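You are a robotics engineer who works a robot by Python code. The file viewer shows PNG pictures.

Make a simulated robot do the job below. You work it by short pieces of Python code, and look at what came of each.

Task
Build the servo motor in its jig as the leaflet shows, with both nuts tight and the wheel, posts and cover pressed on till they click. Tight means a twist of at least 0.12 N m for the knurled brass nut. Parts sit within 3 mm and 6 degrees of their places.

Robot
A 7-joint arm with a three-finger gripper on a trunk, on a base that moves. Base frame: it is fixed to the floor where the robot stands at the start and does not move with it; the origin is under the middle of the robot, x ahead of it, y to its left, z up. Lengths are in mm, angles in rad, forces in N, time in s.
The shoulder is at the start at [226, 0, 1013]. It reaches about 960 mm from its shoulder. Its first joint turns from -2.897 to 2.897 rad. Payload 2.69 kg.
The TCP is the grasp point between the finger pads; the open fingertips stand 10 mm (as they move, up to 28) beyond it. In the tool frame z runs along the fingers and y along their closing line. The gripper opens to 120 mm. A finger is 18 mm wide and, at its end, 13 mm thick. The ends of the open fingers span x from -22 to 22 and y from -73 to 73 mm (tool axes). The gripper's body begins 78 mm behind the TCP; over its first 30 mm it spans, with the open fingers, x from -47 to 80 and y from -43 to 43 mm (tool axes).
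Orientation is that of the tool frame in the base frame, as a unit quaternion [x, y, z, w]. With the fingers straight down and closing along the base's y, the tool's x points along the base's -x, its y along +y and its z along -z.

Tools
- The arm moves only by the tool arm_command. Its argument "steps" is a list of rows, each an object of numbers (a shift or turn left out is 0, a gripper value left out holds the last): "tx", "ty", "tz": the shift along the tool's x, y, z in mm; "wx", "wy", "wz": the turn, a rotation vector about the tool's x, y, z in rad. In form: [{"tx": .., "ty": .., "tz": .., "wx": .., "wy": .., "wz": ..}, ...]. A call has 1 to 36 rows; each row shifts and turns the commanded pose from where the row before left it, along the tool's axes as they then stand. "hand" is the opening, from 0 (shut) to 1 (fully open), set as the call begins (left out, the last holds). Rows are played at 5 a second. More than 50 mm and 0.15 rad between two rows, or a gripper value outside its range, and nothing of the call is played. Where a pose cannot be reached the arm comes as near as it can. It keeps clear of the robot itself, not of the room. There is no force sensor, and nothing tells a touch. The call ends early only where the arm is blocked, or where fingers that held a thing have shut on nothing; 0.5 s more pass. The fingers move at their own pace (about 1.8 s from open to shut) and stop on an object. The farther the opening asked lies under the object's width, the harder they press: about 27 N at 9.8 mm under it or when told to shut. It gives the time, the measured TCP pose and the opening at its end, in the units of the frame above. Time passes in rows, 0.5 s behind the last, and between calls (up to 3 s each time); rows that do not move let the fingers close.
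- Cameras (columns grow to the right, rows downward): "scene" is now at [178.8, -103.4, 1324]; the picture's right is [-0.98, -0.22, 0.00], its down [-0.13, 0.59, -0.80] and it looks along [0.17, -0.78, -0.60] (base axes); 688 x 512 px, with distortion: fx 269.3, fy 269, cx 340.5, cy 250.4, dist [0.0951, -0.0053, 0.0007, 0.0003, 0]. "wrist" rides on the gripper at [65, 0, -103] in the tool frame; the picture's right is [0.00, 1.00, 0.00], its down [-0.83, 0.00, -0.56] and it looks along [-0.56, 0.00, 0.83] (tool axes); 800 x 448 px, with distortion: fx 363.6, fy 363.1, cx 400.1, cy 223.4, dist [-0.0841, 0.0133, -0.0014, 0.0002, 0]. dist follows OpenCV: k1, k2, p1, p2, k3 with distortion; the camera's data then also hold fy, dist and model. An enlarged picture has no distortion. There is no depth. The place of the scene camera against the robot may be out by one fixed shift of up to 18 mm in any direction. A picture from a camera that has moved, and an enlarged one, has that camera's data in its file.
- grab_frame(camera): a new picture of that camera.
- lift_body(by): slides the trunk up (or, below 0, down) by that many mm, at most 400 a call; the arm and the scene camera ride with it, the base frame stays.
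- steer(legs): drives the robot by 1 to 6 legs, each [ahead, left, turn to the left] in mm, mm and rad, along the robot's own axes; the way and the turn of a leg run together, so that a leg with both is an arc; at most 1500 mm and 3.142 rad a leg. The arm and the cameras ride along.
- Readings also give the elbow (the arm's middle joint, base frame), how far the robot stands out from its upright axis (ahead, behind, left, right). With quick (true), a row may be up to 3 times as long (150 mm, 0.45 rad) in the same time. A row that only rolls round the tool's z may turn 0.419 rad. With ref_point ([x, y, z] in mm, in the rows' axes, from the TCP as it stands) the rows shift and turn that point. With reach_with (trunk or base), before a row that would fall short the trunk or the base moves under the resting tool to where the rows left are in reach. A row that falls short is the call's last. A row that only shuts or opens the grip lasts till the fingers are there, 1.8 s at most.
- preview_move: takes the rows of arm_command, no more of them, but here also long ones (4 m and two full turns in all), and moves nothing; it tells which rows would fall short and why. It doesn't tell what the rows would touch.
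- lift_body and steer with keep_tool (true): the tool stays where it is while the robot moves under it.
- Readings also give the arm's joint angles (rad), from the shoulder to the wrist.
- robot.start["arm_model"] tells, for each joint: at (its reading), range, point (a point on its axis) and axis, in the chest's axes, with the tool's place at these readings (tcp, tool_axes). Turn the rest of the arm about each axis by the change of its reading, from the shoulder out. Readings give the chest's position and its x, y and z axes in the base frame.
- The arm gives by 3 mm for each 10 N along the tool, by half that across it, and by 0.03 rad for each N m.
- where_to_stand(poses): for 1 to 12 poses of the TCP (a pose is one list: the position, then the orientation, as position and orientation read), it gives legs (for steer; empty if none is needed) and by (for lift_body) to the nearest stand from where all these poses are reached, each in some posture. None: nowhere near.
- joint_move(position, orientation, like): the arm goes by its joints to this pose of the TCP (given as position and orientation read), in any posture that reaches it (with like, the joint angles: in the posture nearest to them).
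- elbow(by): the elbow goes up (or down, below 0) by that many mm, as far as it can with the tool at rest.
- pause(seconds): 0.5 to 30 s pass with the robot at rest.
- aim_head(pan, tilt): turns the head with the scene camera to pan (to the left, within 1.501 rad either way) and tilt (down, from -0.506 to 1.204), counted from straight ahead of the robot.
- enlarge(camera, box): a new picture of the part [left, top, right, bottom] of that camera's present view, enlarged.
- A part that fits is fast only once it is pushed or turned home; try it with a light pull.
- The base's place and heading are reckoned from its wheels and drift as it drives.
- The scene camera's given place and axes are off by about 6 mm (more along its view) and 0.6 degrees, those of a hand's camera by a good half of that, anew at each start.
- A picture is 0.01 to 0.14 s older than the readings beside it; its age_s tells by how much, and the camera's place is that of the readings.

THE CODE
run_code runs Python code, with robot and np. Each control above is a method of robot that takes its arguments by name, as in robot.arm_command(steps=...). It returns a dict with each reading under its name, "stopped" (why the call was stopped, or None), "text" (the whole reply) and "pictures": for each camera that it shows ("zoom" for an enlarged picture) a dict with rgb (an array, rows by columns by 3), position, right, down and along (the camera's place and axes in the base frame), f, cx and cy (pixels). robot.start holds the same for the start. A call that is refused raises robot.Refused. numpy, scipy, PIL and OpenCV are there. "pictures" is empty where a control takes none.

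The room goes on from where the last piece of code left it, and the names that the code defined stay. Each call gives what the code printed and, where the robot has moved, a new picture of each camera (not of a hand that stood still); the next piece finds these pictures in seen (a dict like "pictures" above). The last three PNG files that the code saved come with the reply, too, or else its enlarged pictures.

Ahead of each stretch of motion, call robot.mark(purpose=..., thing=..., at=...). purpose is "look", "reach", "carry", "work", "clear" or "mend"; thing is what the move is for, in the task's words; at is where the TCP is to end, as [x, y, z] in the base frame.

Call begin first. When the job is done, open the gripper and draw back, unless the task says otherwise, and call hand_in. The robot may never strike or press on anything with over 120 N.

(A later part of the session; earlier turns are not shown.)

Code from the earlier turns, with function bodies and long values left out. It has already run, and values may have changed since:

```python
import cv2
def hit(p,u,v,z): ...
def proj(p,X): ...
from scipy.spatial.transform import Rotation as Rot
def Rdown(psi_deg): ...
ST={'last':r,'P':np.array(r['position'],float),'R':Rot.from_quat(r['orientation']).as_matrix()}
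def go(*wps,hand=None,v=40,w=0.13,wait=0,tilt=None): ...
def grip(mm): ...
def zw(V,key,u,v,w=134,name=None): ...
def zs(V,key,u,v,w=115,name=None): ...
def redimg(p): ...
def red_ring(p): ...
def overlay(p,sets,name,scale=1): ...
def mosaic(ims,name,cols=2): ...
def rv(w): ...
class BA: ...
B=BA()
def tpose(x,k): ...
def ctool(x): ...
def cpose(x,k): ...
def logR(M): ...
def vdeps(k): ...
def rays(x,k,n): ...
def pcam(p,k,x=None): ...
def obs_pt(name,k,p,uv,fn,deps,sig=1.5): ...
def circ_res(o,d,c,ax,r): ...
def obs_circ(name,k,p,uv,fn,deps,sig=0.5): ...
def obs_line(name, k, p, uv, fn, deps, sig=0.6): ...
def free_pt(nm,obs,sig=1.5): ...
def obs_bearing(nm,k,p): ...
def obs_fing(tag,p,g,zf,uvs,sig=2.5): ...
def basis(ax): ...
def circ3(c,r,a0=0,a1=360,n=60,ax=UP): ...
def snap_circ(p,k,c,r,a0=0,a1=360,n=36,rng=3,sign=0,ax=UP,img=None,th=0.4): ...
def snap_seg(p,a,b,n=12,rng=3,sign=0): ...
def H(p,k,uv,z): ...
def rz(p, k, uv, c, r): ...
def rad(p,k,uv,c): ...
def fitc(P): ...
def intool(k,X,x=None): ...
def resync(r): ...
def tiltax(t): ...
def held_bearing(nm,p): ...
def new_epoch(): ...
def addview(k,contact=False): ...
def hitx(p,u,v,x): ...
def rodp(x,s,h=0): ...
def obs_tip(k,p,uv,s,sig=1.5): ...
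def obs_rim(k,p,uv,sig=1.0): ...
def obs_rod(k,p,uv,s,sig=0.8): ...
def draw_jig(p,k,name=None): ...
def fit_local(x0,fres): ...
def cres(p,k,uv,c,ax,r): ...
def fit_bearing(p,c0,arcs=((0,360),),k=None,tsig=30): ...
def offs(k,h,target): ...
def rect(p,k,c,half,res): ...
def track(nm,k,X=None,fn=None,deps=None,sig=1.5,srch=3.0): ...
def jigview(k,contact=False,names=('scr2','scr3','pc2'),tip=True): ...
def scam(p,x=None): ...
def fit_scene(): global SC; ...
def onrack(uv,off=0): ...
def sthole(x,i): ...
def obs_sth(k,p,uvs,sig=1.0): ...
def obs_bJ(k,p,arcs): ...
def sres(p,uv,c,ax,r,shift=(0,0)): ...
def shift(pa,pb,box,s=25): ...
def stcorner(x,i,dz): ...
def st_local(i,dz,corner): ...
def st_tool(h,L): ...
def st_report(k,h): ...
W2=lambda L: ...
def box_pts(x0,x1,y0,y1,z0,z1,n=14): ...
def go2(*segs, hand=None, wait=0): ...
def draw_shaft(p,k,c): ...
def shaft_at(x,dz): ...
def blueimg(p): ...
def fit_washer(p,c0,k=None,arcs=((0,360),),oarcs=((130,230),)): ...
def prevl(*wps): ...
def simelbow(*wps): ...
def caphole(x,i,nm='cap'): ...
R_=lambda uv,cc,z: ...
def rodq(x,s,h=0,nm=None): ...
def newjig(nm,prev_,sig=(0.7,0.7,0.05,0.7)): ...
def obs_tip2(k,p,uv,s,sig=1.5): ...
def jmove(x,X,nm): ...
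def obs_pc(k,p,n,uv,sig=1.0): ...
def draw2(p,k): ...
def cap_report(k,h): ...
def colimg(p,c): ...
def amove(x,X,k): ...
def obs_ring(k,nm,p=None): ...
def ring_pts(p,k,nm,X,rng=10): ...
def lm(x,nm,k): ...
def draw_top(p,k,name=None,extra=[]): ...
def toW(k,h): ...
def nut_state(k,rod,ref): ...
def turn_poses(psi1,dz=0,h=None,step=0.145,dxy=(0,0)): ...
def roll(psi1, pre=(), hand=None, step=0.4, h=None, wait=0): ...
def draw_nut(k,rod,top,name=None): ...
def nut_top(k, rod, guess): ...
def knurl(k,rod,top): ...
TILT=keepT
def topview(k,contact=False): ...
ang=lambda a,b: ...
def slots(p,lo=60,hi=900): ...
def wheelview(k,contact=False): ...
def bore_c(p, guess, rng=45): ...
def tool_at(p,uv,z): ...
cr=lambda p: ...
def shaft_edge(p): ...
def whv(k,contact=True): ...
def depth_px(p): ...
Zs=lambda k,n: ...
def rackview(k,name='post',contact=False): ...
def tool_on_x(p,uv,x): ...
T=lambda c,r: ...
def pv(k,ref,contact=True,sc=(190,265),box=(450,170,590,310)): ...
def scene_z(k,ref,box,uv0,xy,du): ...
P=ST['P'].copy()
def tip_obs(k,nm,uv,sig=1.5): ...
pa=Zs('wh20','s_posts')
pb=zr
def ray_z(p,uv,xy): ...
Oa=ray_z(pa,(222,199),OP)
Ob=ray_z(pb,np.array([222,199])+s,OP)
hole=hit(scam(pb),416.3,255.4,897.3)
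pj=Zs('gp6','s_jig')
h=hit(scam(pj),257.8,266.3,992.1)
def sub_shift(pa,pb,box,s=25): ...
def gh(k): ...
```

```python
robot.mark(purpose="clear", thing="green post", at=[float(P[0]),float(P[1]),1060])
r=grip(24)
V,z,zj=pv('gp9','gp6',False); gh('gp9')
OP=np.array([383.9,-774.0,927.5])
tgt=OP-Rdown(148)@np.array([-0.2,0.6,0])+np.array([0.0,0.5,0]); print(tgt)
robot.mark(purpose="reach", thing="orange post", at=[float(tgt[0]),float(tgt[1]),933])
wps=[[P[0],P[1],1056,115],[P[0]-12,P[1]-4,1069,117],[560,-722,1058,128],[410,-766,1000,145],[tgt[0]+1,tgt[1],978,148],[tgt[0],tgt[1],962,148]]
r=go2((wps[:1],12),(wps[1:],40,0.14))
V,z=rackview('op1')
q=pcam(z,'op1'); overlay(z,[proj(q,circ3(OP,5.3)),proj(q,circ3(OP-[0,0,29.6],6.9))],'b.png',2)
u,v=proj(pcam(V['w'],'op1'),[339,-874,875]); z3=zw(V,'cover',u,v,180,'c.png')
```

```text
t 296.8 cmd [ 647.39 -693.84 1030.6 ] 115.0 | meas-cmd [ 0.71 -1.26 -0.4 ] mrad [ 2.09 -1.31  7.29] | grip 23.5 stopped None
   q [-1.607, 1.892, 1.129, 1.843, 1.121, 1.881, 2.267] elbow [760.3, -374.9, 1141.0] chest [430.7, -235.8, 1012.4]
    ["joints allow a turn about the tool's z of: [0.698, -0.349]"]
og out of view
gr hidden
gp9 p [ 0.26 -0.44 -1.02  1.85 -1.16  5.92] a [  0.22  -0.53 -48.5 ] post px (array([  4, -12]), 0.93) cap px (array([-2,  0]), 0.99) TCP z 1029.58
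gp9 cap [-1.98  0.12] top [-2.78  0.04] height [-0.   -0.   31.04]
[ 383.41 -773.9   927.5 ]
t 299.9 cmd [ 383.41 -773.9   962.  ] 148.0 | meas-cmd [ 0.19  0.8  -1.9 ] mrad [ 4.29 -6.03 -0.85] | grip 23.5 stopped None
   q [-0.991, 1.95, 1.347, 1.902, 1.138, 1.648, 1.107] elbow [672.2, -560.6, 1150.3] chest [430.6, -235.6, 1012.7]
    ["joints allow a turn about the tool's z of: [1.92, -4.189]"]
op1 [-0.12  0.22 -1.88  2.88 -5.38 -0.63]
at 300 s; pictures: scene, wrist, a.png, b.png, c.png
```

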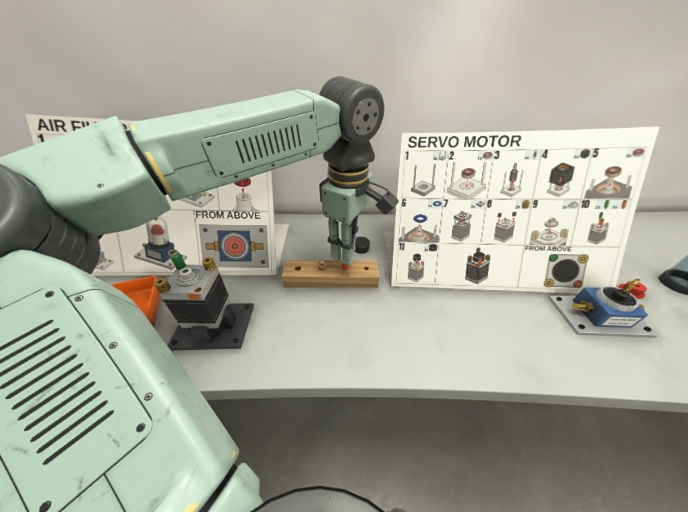

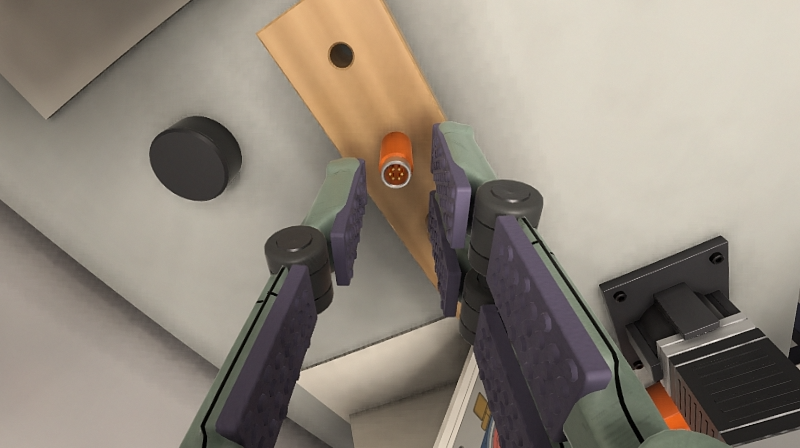

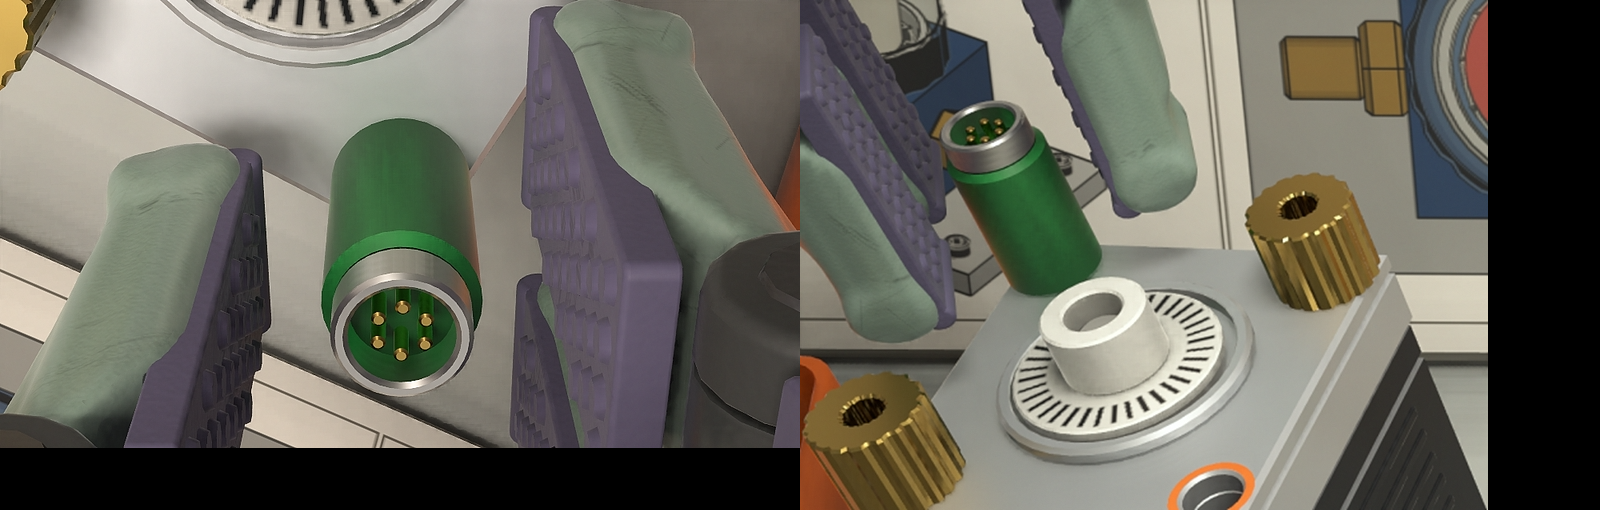

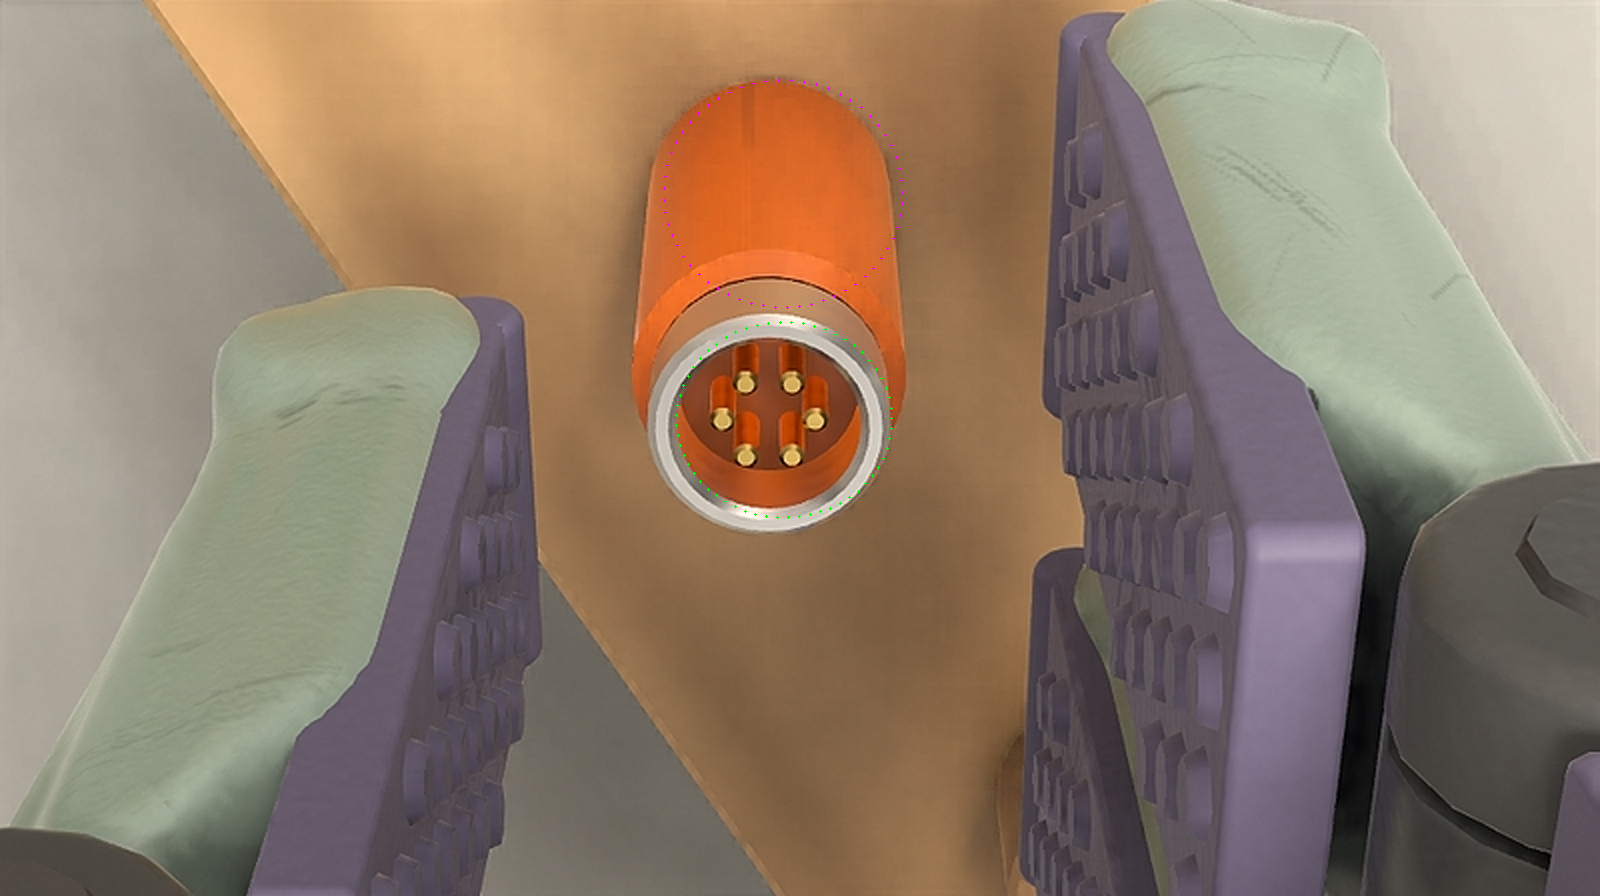

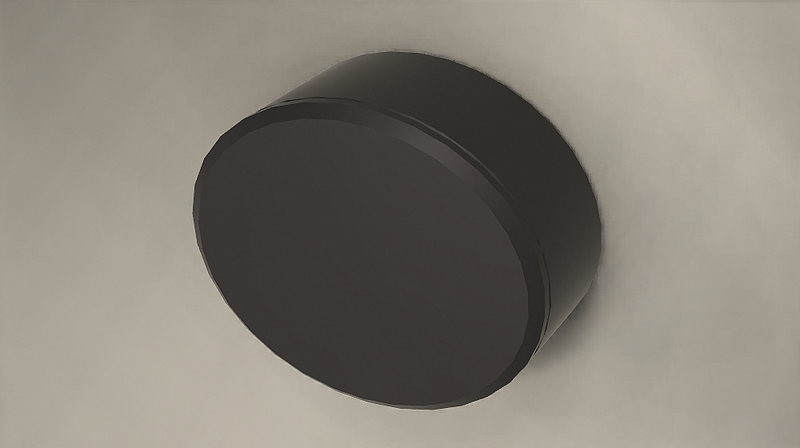

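```python
OP=H(z,'op1',(384.3,211.5),927.55); print(OP,intool('op1',OP))
zb=zw(V,'base',680,340,200,'b.png')
o=offs('op1',[-0.1,0.55,5.8],OP); print(o); P=ST['P']+o*np.array([0.8,0.8,1])
r=go([*P,148],v=10)
V,z=rackview('op2'); q=pcam(z,'op2'); overlay(z,[proj(q,circ3(OP,5.3)),proj(q,circ3(OP-[0,0,29.6],6.9))],'a.png',2)
u,v=proj(pcam(V['w'],'op2'),[339,-874,875]); z3=zw(V,'cover',u,v,200)
```

```text
[ 383.58 -774.66  927.55] [-0.73 -0.76 32.57]
[ -0.1   -1.4  -26.77]
t 301.0 cmd [ 383.33 -775.02  935.23] 148.0 | meas-cmd [ 0.67 -0.28 -1.23] mrad [ 2.92 -3.55 -2.77] | grip 23.5 stopped None
   q [-0.993, 1.918, 1.389, 1.932, 1.182, 1.611, 1.1] elbow [676.1, -562.8, 1138.8] chest [430.7, -235.7, 1012.7]
    ["joints allow a turn about the tool's z of: [1.92, -4.189]"]
op2 [ 0.45 -0.22 -1.44  2.71 -2.1  -1.86]
at 301 s; pictures: scene, wrist, b.png, a.png
```

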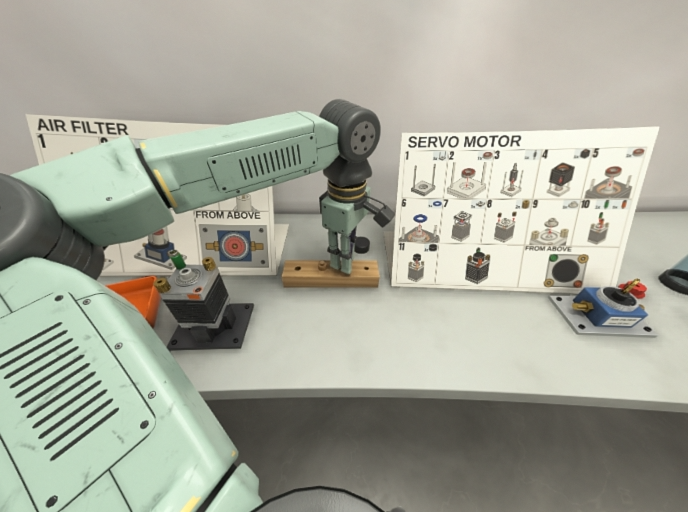

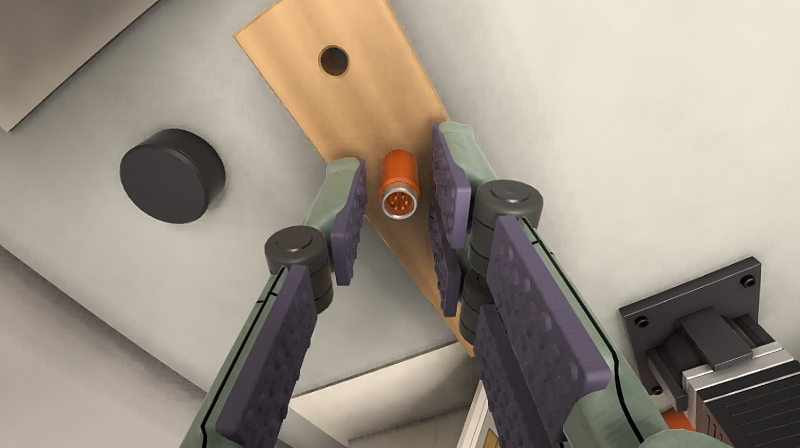

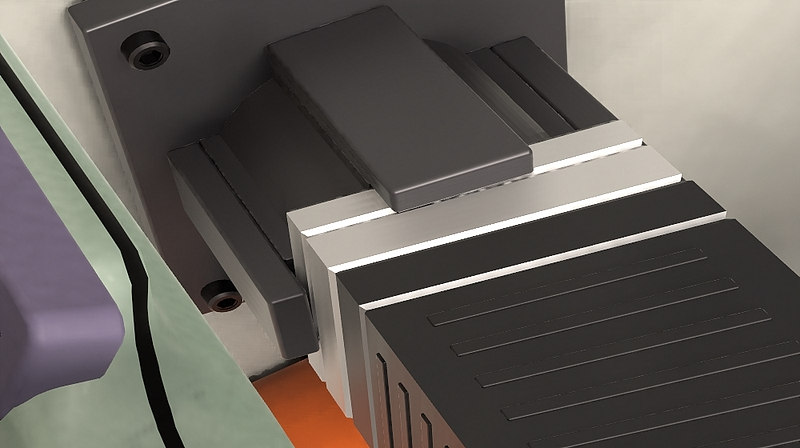

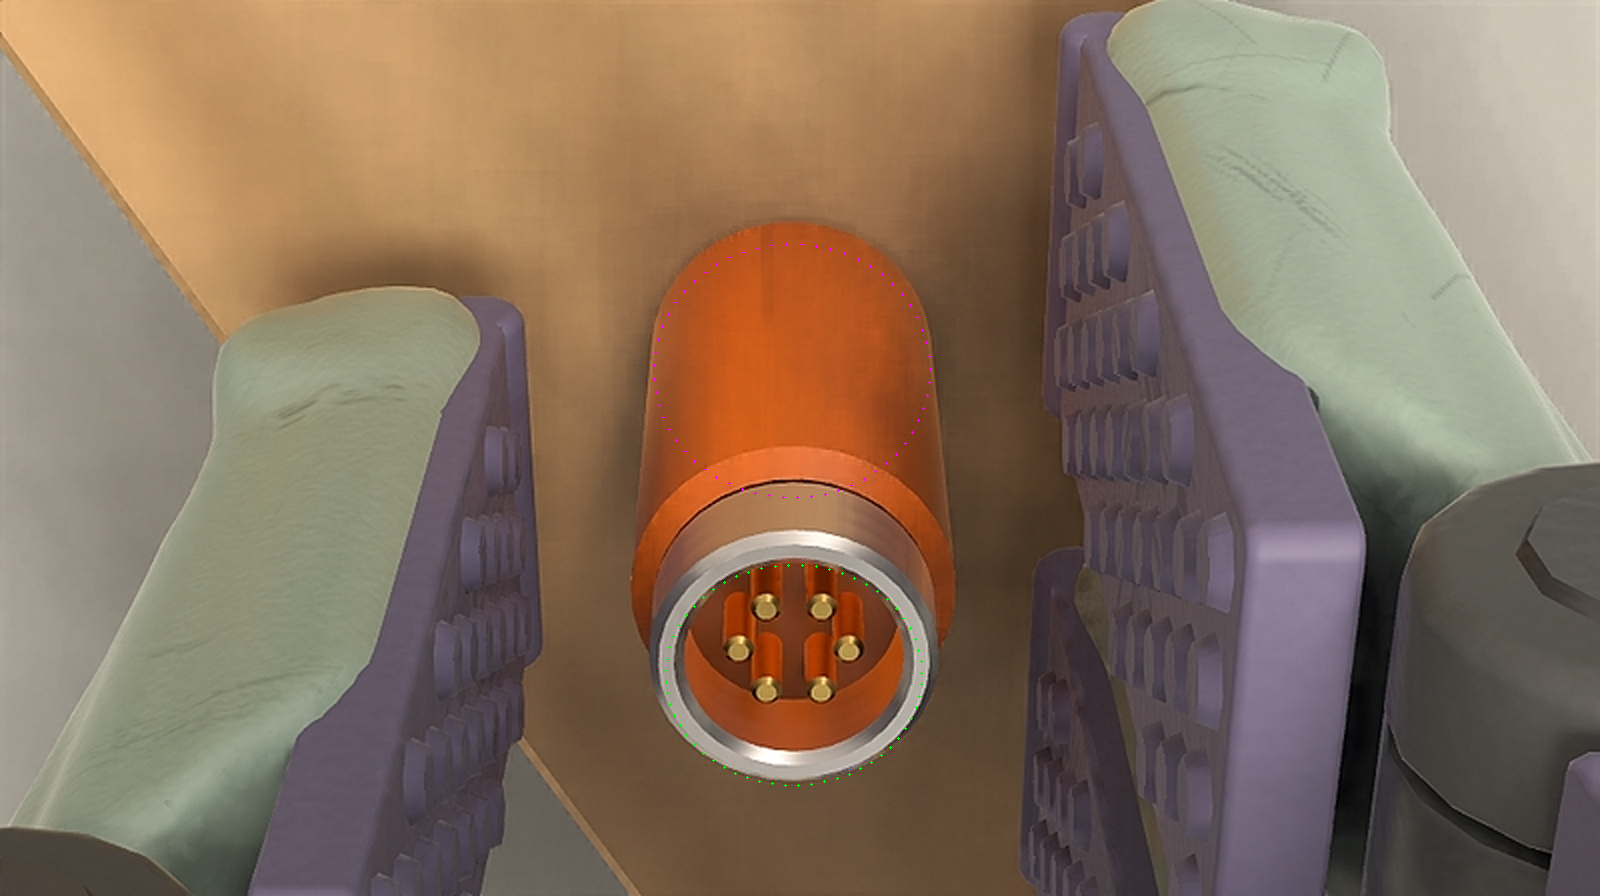

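```python
t=tool_at(z,(396.5,327.5),6.4); print(t)
d=ST['R']@np.array([t[0]+0.1,t[1]-0.55,0.4]); P=ST['P']+d*0.85
r=go([*P,148],v=3)
r=grip(3)
V,z=rackview('op3'); mosaic([Zs('gp3','post'),z],'a.png')
print(sub_shift(Zs('op2','post'),z,(350,265,440,390)),sub_shift(Zs('op2','post'),z,(350,100,440,150)))
```

```text
[1.42 0.39 6.4 ]
t 301.5 cmd [ 382.16 -774.45  934.89] 148.0 | meas-cmd [ 0.84  1.05 -1.79] mrad [ 2.92 -3.55 -2.77] | grip 23.5 stopped None
   q [-0.993, 1.918, 1.388, 1.936, 1.18, 1.611, 1.094] elbow [676.1, -562.8, 1138.8] chest [430.6, -235.7, 1012.7]
    ["joints allow a turn about the tool's z of: [1.92, -4.189]"]
t 302.5 cmd [ 382.16 -774.45  934.89] 148.0 | meas-cmd [ 0.84  0.95 -1.99] mrad [ 2.92 -3.55 -2.77] | grip 12.6 stopped None
   q [-0.993, 1.918, 1.389, 1.936, 1.18, 1.609, 1.094] elbow [676.1, -562.8, 1138.8] chest [430.7, -235.7, 1012.7]
    ["joints allow a turn about the tool's z of: [1.92, -4.189]"]
op3 [ 0.51  0.36 -1.58  2.39 -2.68 -1.77]
[ 4.57 20.81] [-0.63 16.9 ]
at 303 s; pictures: scene, wrist, a.png
```

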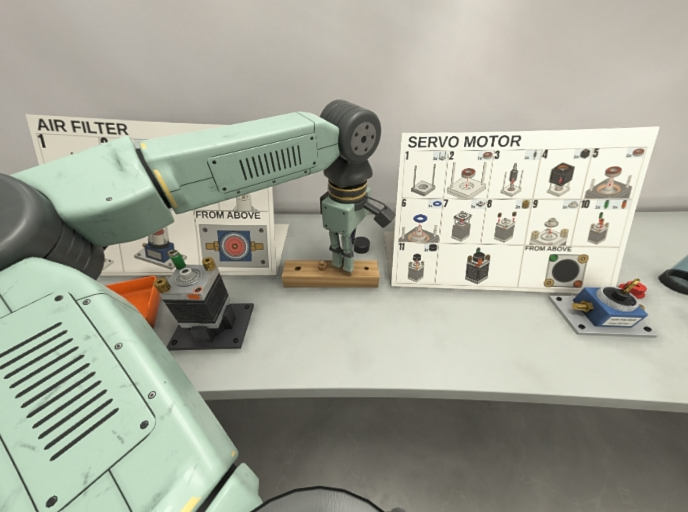

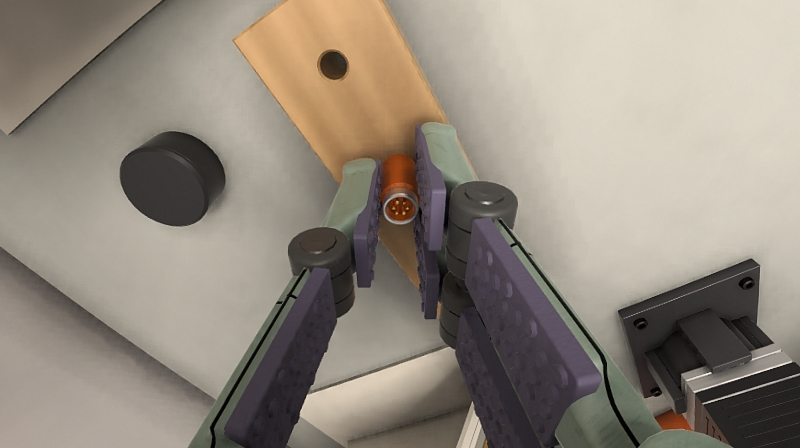

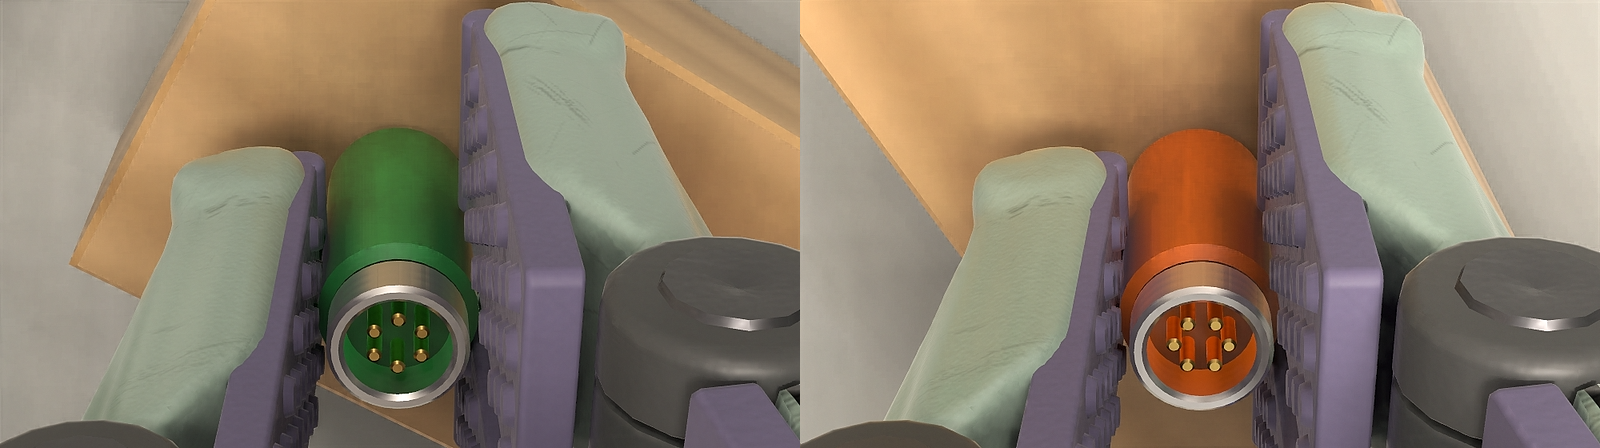

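```python
hp=np.array([-0.3,0.6,45.5]); G=lm(B.x,'og','wh17')
tgt=G-(Rot.from_rotvec(TILT).as_matrix()@Rdown(145))@hp+np.array([0.0,-0.1,1.0])+[0,0,6.5]; print(tgt)
robot.mark(purpose="carry", thing="orange post", at=[float(tgt[0]),float(tgt[1]),1029])
P=ST['P'].copy()
r=go2(([[P[0],P[1],P[2]+16,148]],6),([[P[0]+6,P[1]+3,990,148],[450,-735,1042,147],[555,-674,1068,146],[tgt[0]-5,tgt[1]-3,1064,145],[tgt[0],tgt[1],1055,145]],40),([[*tgt,145]],8))
V=topview('op4'); print(B.x['p_op4'],B.x['a_op4']); z=zw(V,'post',400,178,200); print(shift(Zs('op3','post'),z,(350,280,440,405)))
zj=zs(V,'jig',186,275,70); mosaic([z,zj],'a.png'); G=lm(B.x,'og','op4'); print(intool('op4',G))
zt=zw(V,'pin',398,156,134); qq=pcam(zt,'op4'); T=lambda c,r: toW('op4',circ3(c,r))
overlay(zt,[proj(qq,T([-0.3,0.6,36.2],6.9)),proj(qq,T([-0.3,0.6,45],3.9)),proj(qq,circ3(G,6.04))],'b.png',2);
```

```text
[ 606.03 -644.41 1045.1 ]
t 306.0 cmd [ 606.03 -644.41 1045.1 ] 145.0 | meas-cmd [-0.03 -0.29  0.1 ] mrad [ 1.01 -3.    7.84] | grip 12.6 stopped None
   q [-1.696, 1.918, 1.016, 2.007, 0.998, 1.881, 1.62] elbow [755.8, -342.8, 1154.2] chest [430.7, -235.7, 1012.2]
    ["joints allow a turn about the tool's z of: [1.396, -0.175]"]
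og 24 pts
gr hidden
[-0.16 -0.14 -0.46  0.66 -2.8   6.66] [  0.23  -0.5  -48.77]
(array([0, 0]), 0.94)
[-0.25  0.81 52.54]
at 306 s; pictures: scene, wrist, a.png, b.png
```

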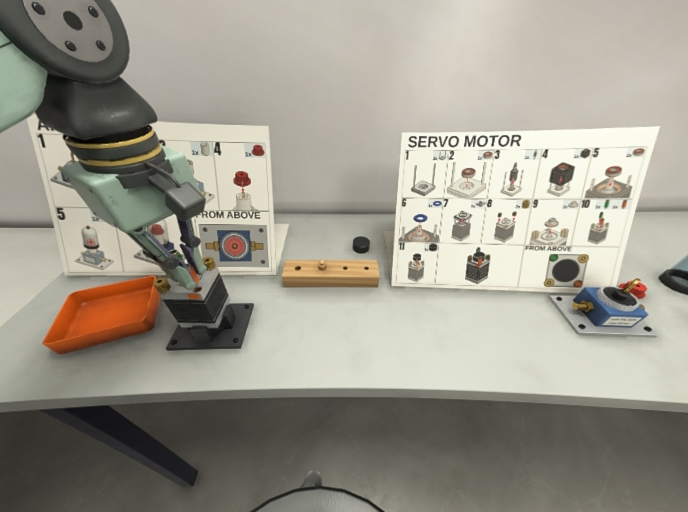

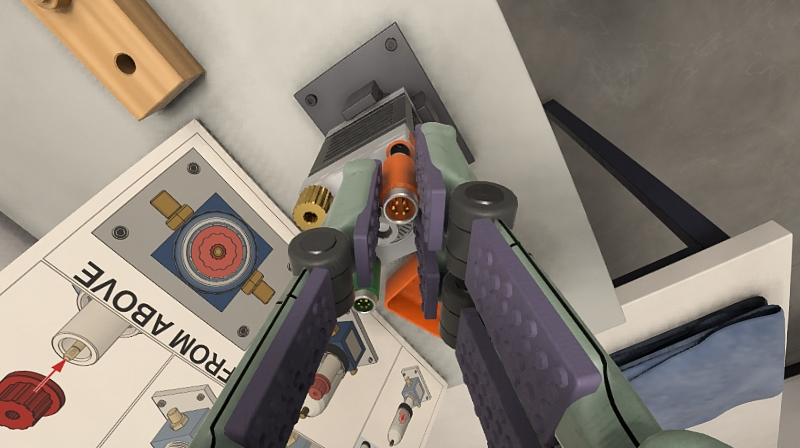

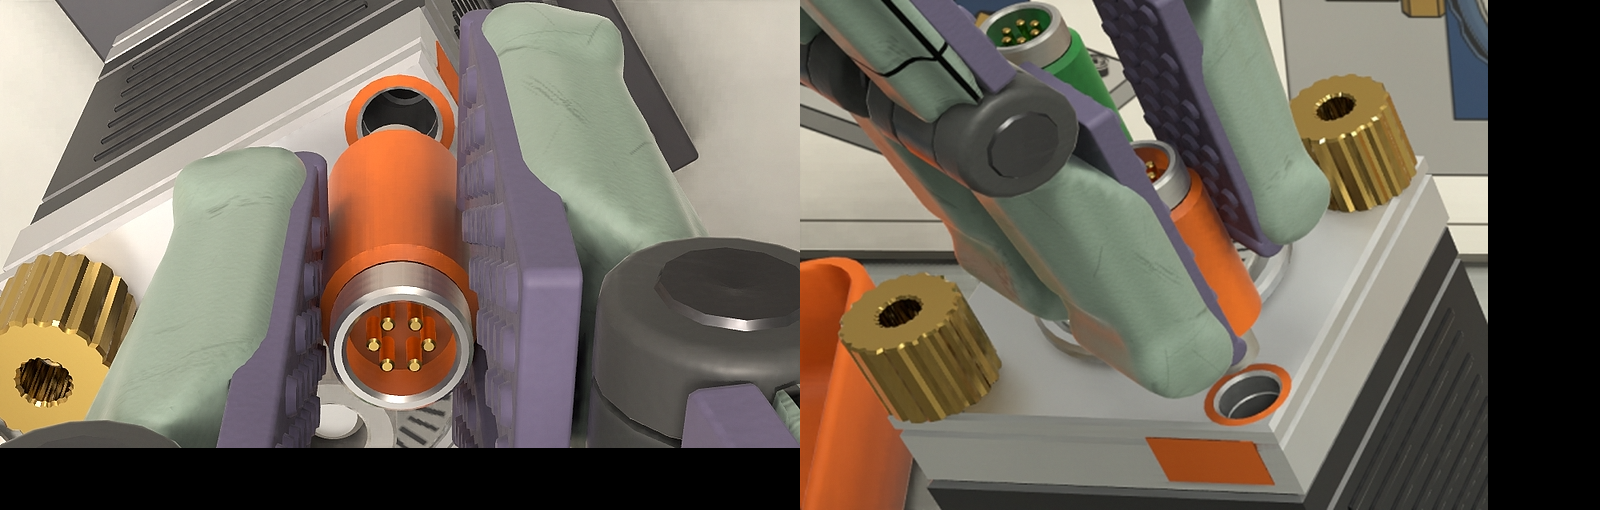

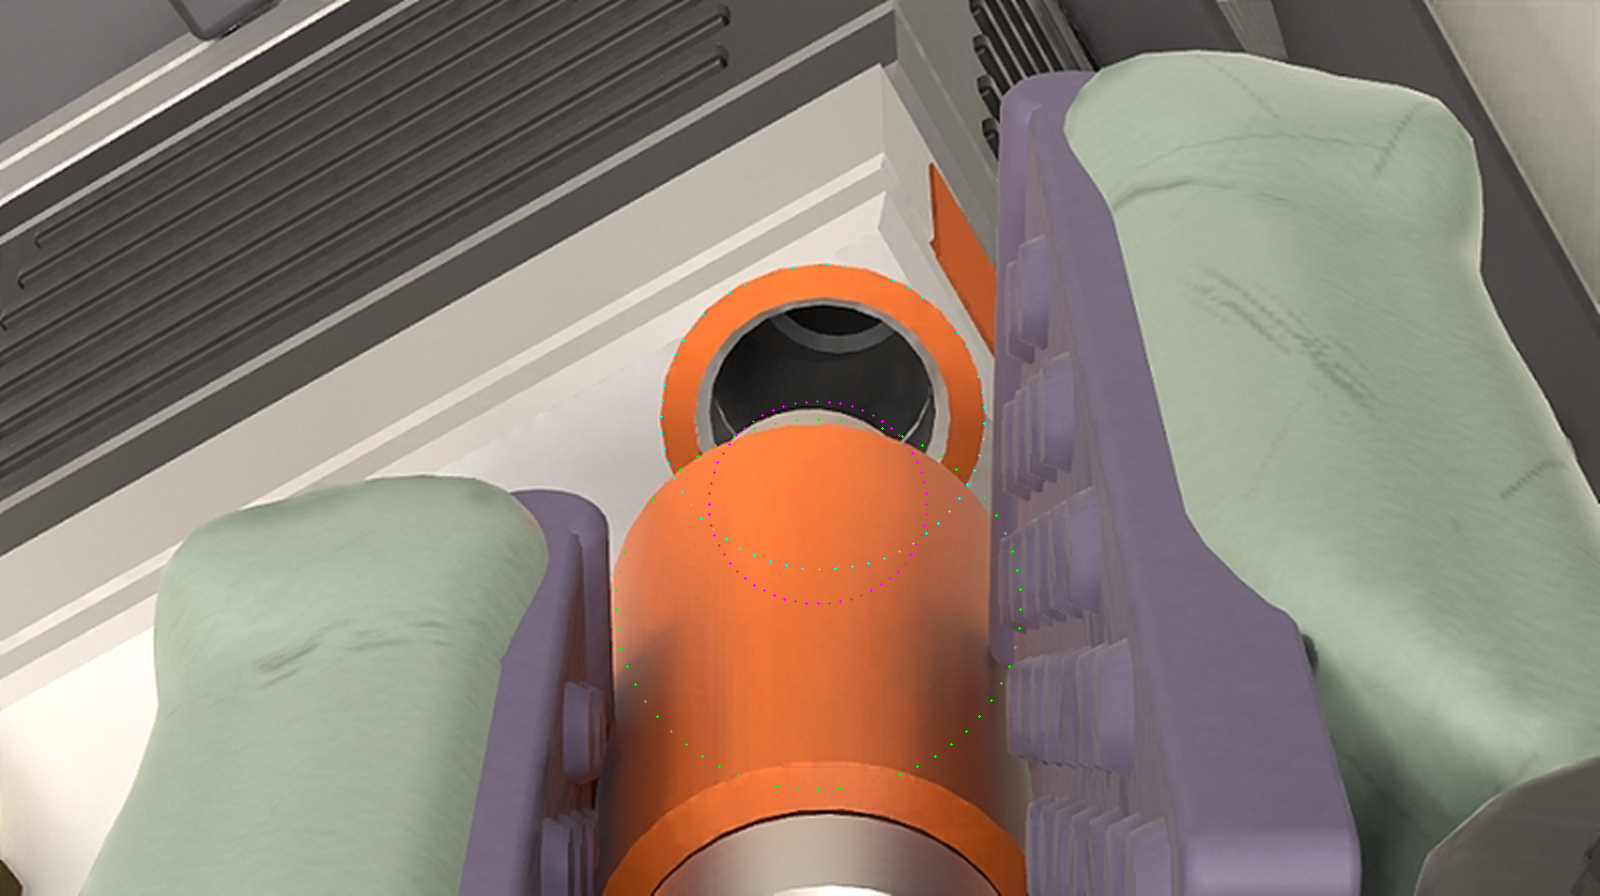

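```python
o=offs('op4',[-0.5,0.45,45.5],G); print(o)
P=ST['P']+np.array([o[0]*0.7,o[1]*0.7,-13.3])
r=go([P[0],P[1],P[2]+8,145],[*P,145],v=3)
V,z,zj=pv('op5','op4',False,sc=(186,275),box=(35,268,205,428))
```

```text
[-0.01  0.44 -7.04]
t 307.6 cmd [ 606.03 -644.1  1031.8 ] 145.0 | meas-cmd [ 0.17 -0.1  -0.7 ] mrad [ 1.01 -3.    7.84] | grip 12.6 stopped None
   q [-1.702, 1.897, 1.033, 2.039, 1.018, 1.864, 1.613] elbow [763.3, -340.5, 1143.8] chest [430.7, -235.7, 1012.2]
    ["joints allow a turn about the tool's z of: [1.396, -0.175]"]
og hidden
gr hidden
op5 p [ 0.02  0.15 -0.96  0.72 -2.85  5.97] a [  0.22  -0.53 -48.5 ] post px (array([0, 0]), 0.98) cap px (array([-1,  0]), 0.94) TCP z 1030.84
at 308 s; pictures: scene, wrist, a.png
```

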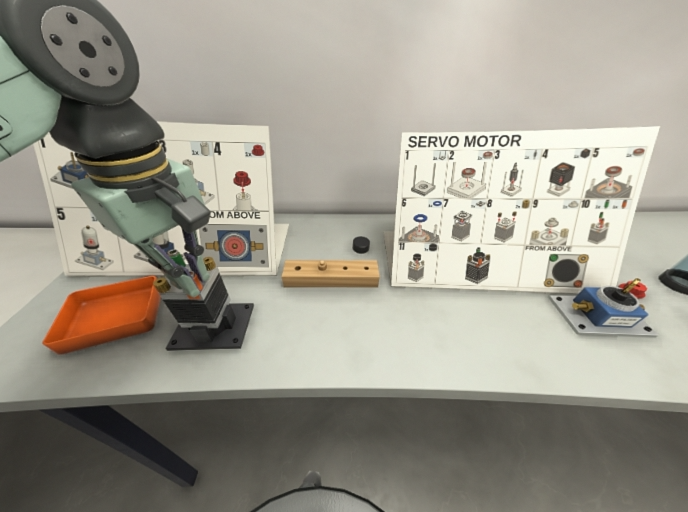

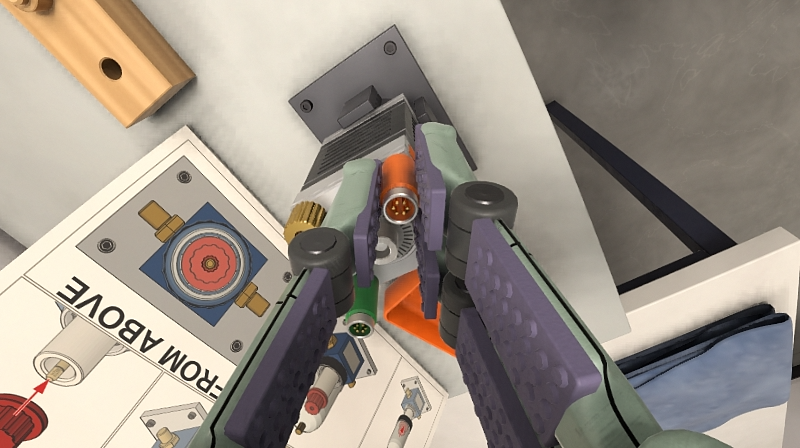

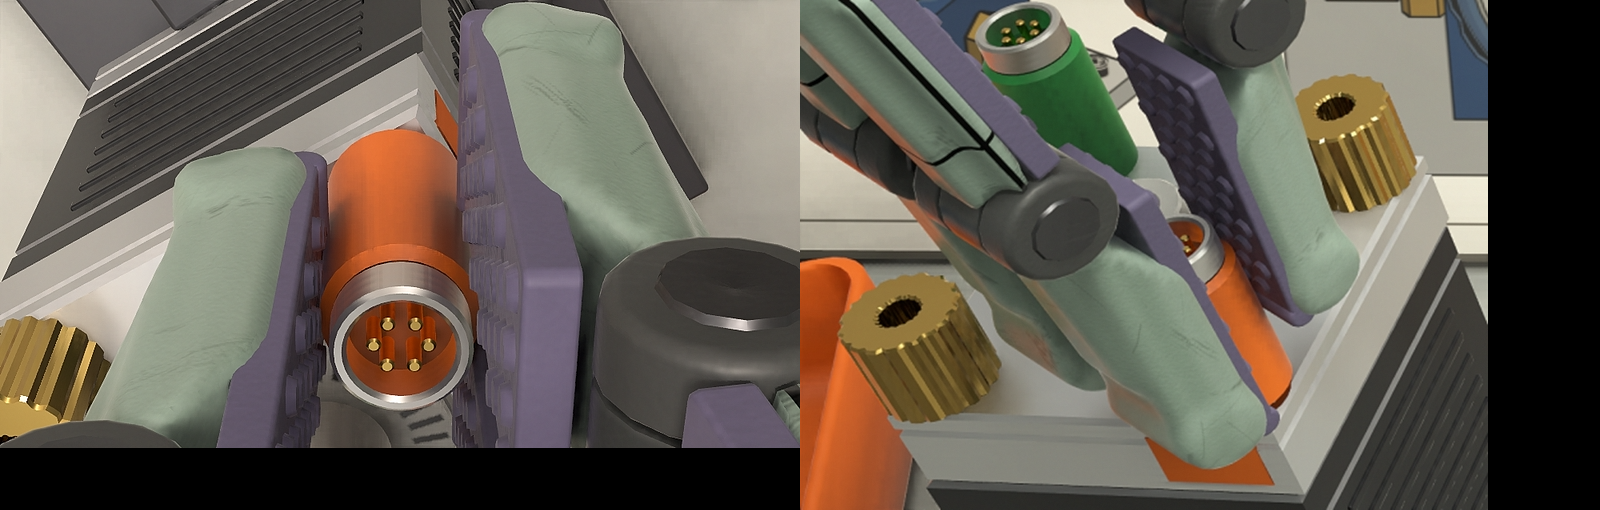

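```python
P=ST['P'].copy(); robot.mark(purpose="work", thing="orange post", at=[float(P[0]),float(P[1]),1022.5])
r=go([P[0],P[1],1022.3,145],v=1.6)
V,z,zj=pv('op6','op4',True,sc=(186,275),box=(35,268,205,428))
mosaic([cv2.resize(Zs(k,'s_jig')['rgb'][190:450,340:540],None,fx=3,fy=3,interpolation=cv2.INTER_CUBIC) for k in ('op4','op5','op6')],'b.png',3)
```

```text
t 309.1 cmd [ 606.03 -644.1  1022.3 ] 145.0 | meas-cmd [ 0.87 -0.3   6.5 ] mrad [-6.51 -6.91  7.85] | grip 12.6 stopped None
   q [-1.703, 1.89, 1.037, 2.046, 1.028, 1.857, 1.611] elbow [765.4, -339.9, 1142.0] chest [430.2, -236.2, 1012.8]
    ["joints allow a turn about the tool's z of: [1.396, -0.349]"]
og hidden
gr hidden
op6 p [ 0.65 -0.14  6.64 -6.62 -5.51  7.57] a [  0.22  -0.53 -48.5 ] post px (array([-2,  1]), 0.97) cap px (array([2, 2]), 0.94) TCP z 1028.94
at 309 s; pictures: scene, wrist, a.png, b.png
```

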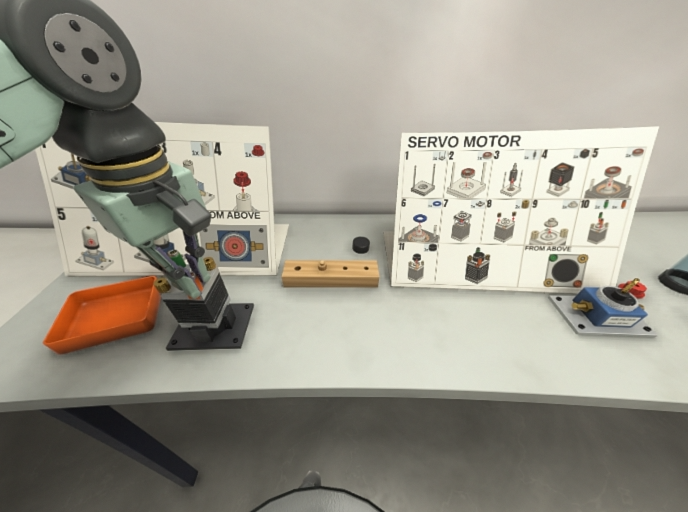

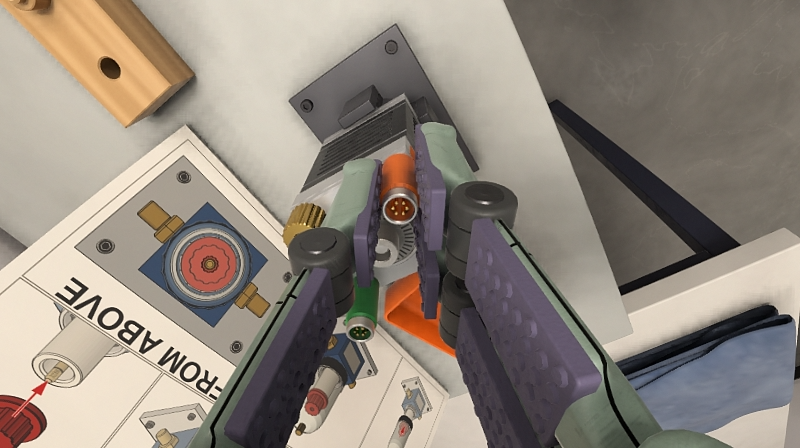

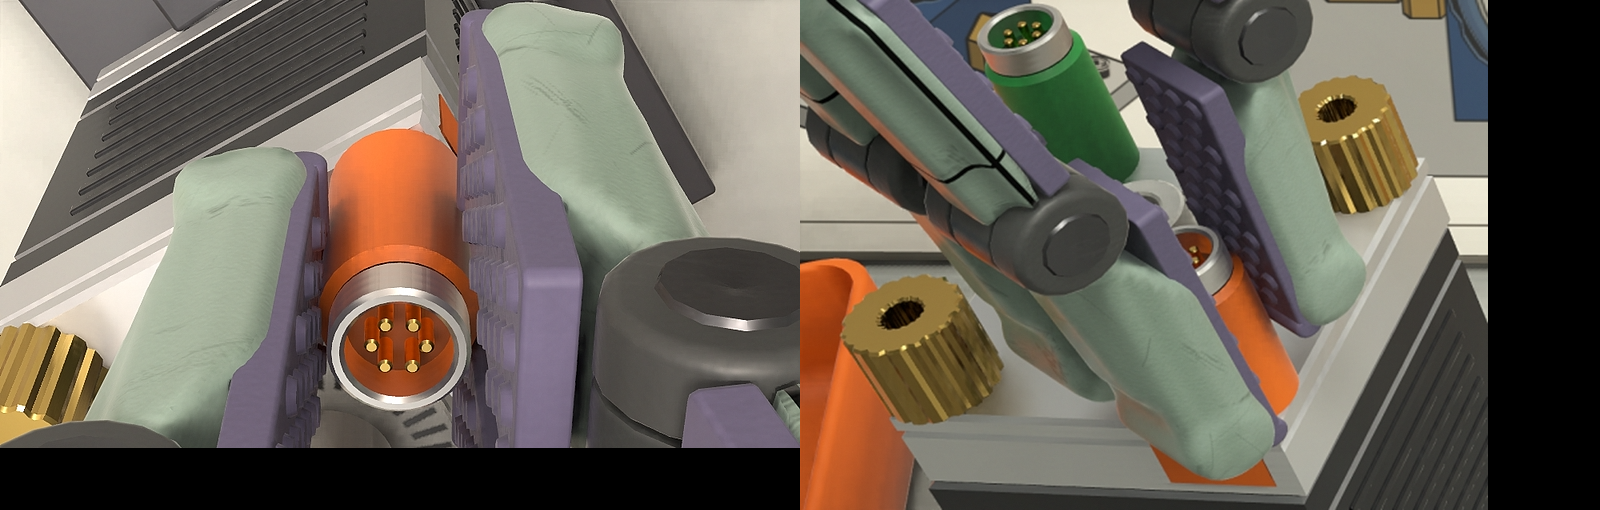

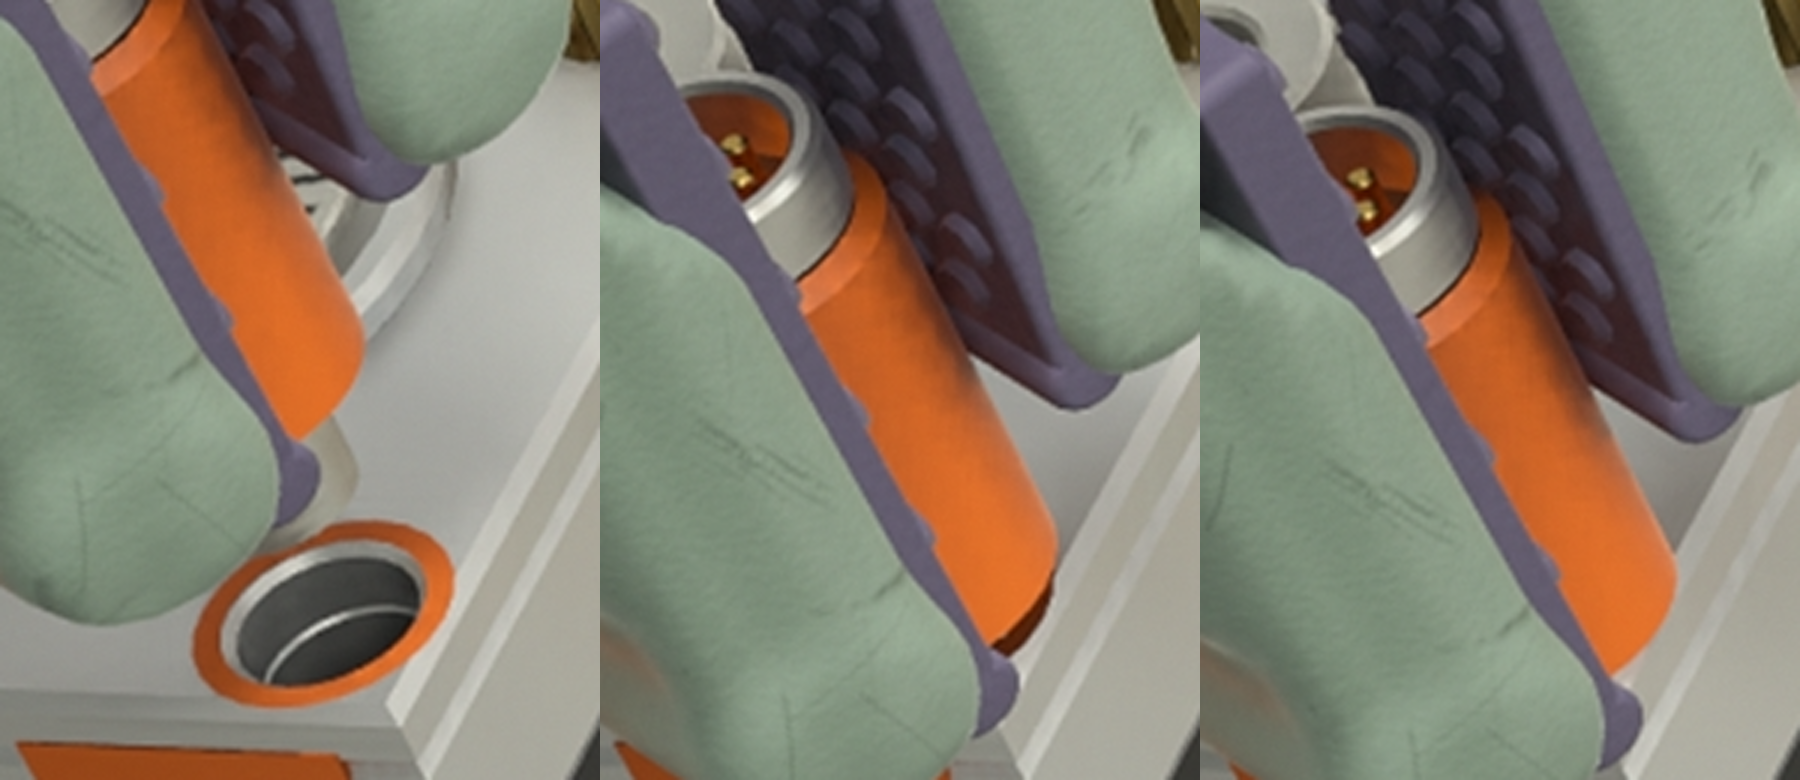

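```python
robot.mark(purpose="work", thing="orange post", at=[float(P[0]),float(P[1]),1030.4])
r=go([P[0],P[1],1030.4,145],v=2.2)
V,z,zj=pv('op7','op6',True,sc=(186,275),box=(35,268,205,428))
def oh(k):
    p0=Zs('op6','s_jig'); p=Zs(k,'s_jig'); c=sub_shift(p0,p,(35,268,205,428)); c2=sub_shift(p0,p,(510,80,620,215)); t=sub_shift(p0,p,(400,226,436,275)); print(k,'nuts',c,c2,'post top',t,'rel px',t-(c+c2)/2)
oh('op5'); oh('op7')
```

```text
t 310.2 cmd [ 606.03 -644.1  1030.4 ] 145.0 | meas-cmd [ 1.07 -0.6  -1.5 ] mrad [-1.5  -4.3   5.93] | grip 12.6 stopped None
   q [-1.702, 1.892, 1.037, 2.042, 1.023, 1.862, 1.611] elbow [762.3, -341.6, 1140.5] chest [429.3, -237.4, 1011.8]
    ["joints allow a turn about the tool's z of: [1.396, -0.175]"]
og hidden
gr hidden
op7 p [ 0.4  -0.97 -1.5  -0.69 -4.01  6.28] a [  0.22  -0.53 -48.5 ] post px (array([0, 0]), 0.99) cap px (array([-3, -3]), 0.98) TCP z 1028.9
op5 nuts [-2.55 -1.8 ] [-1.83 -1.7 ] post top [ -8.66 -11.17] rel px [-6.47 -9.42]
op7 nuts [-3.2  -2.66] [-2.06 -2.83] post top [-2.73 -3.84] rel px [-0.1  -1.09]
at 310 s; pictures: scene, wrist, a.png
```

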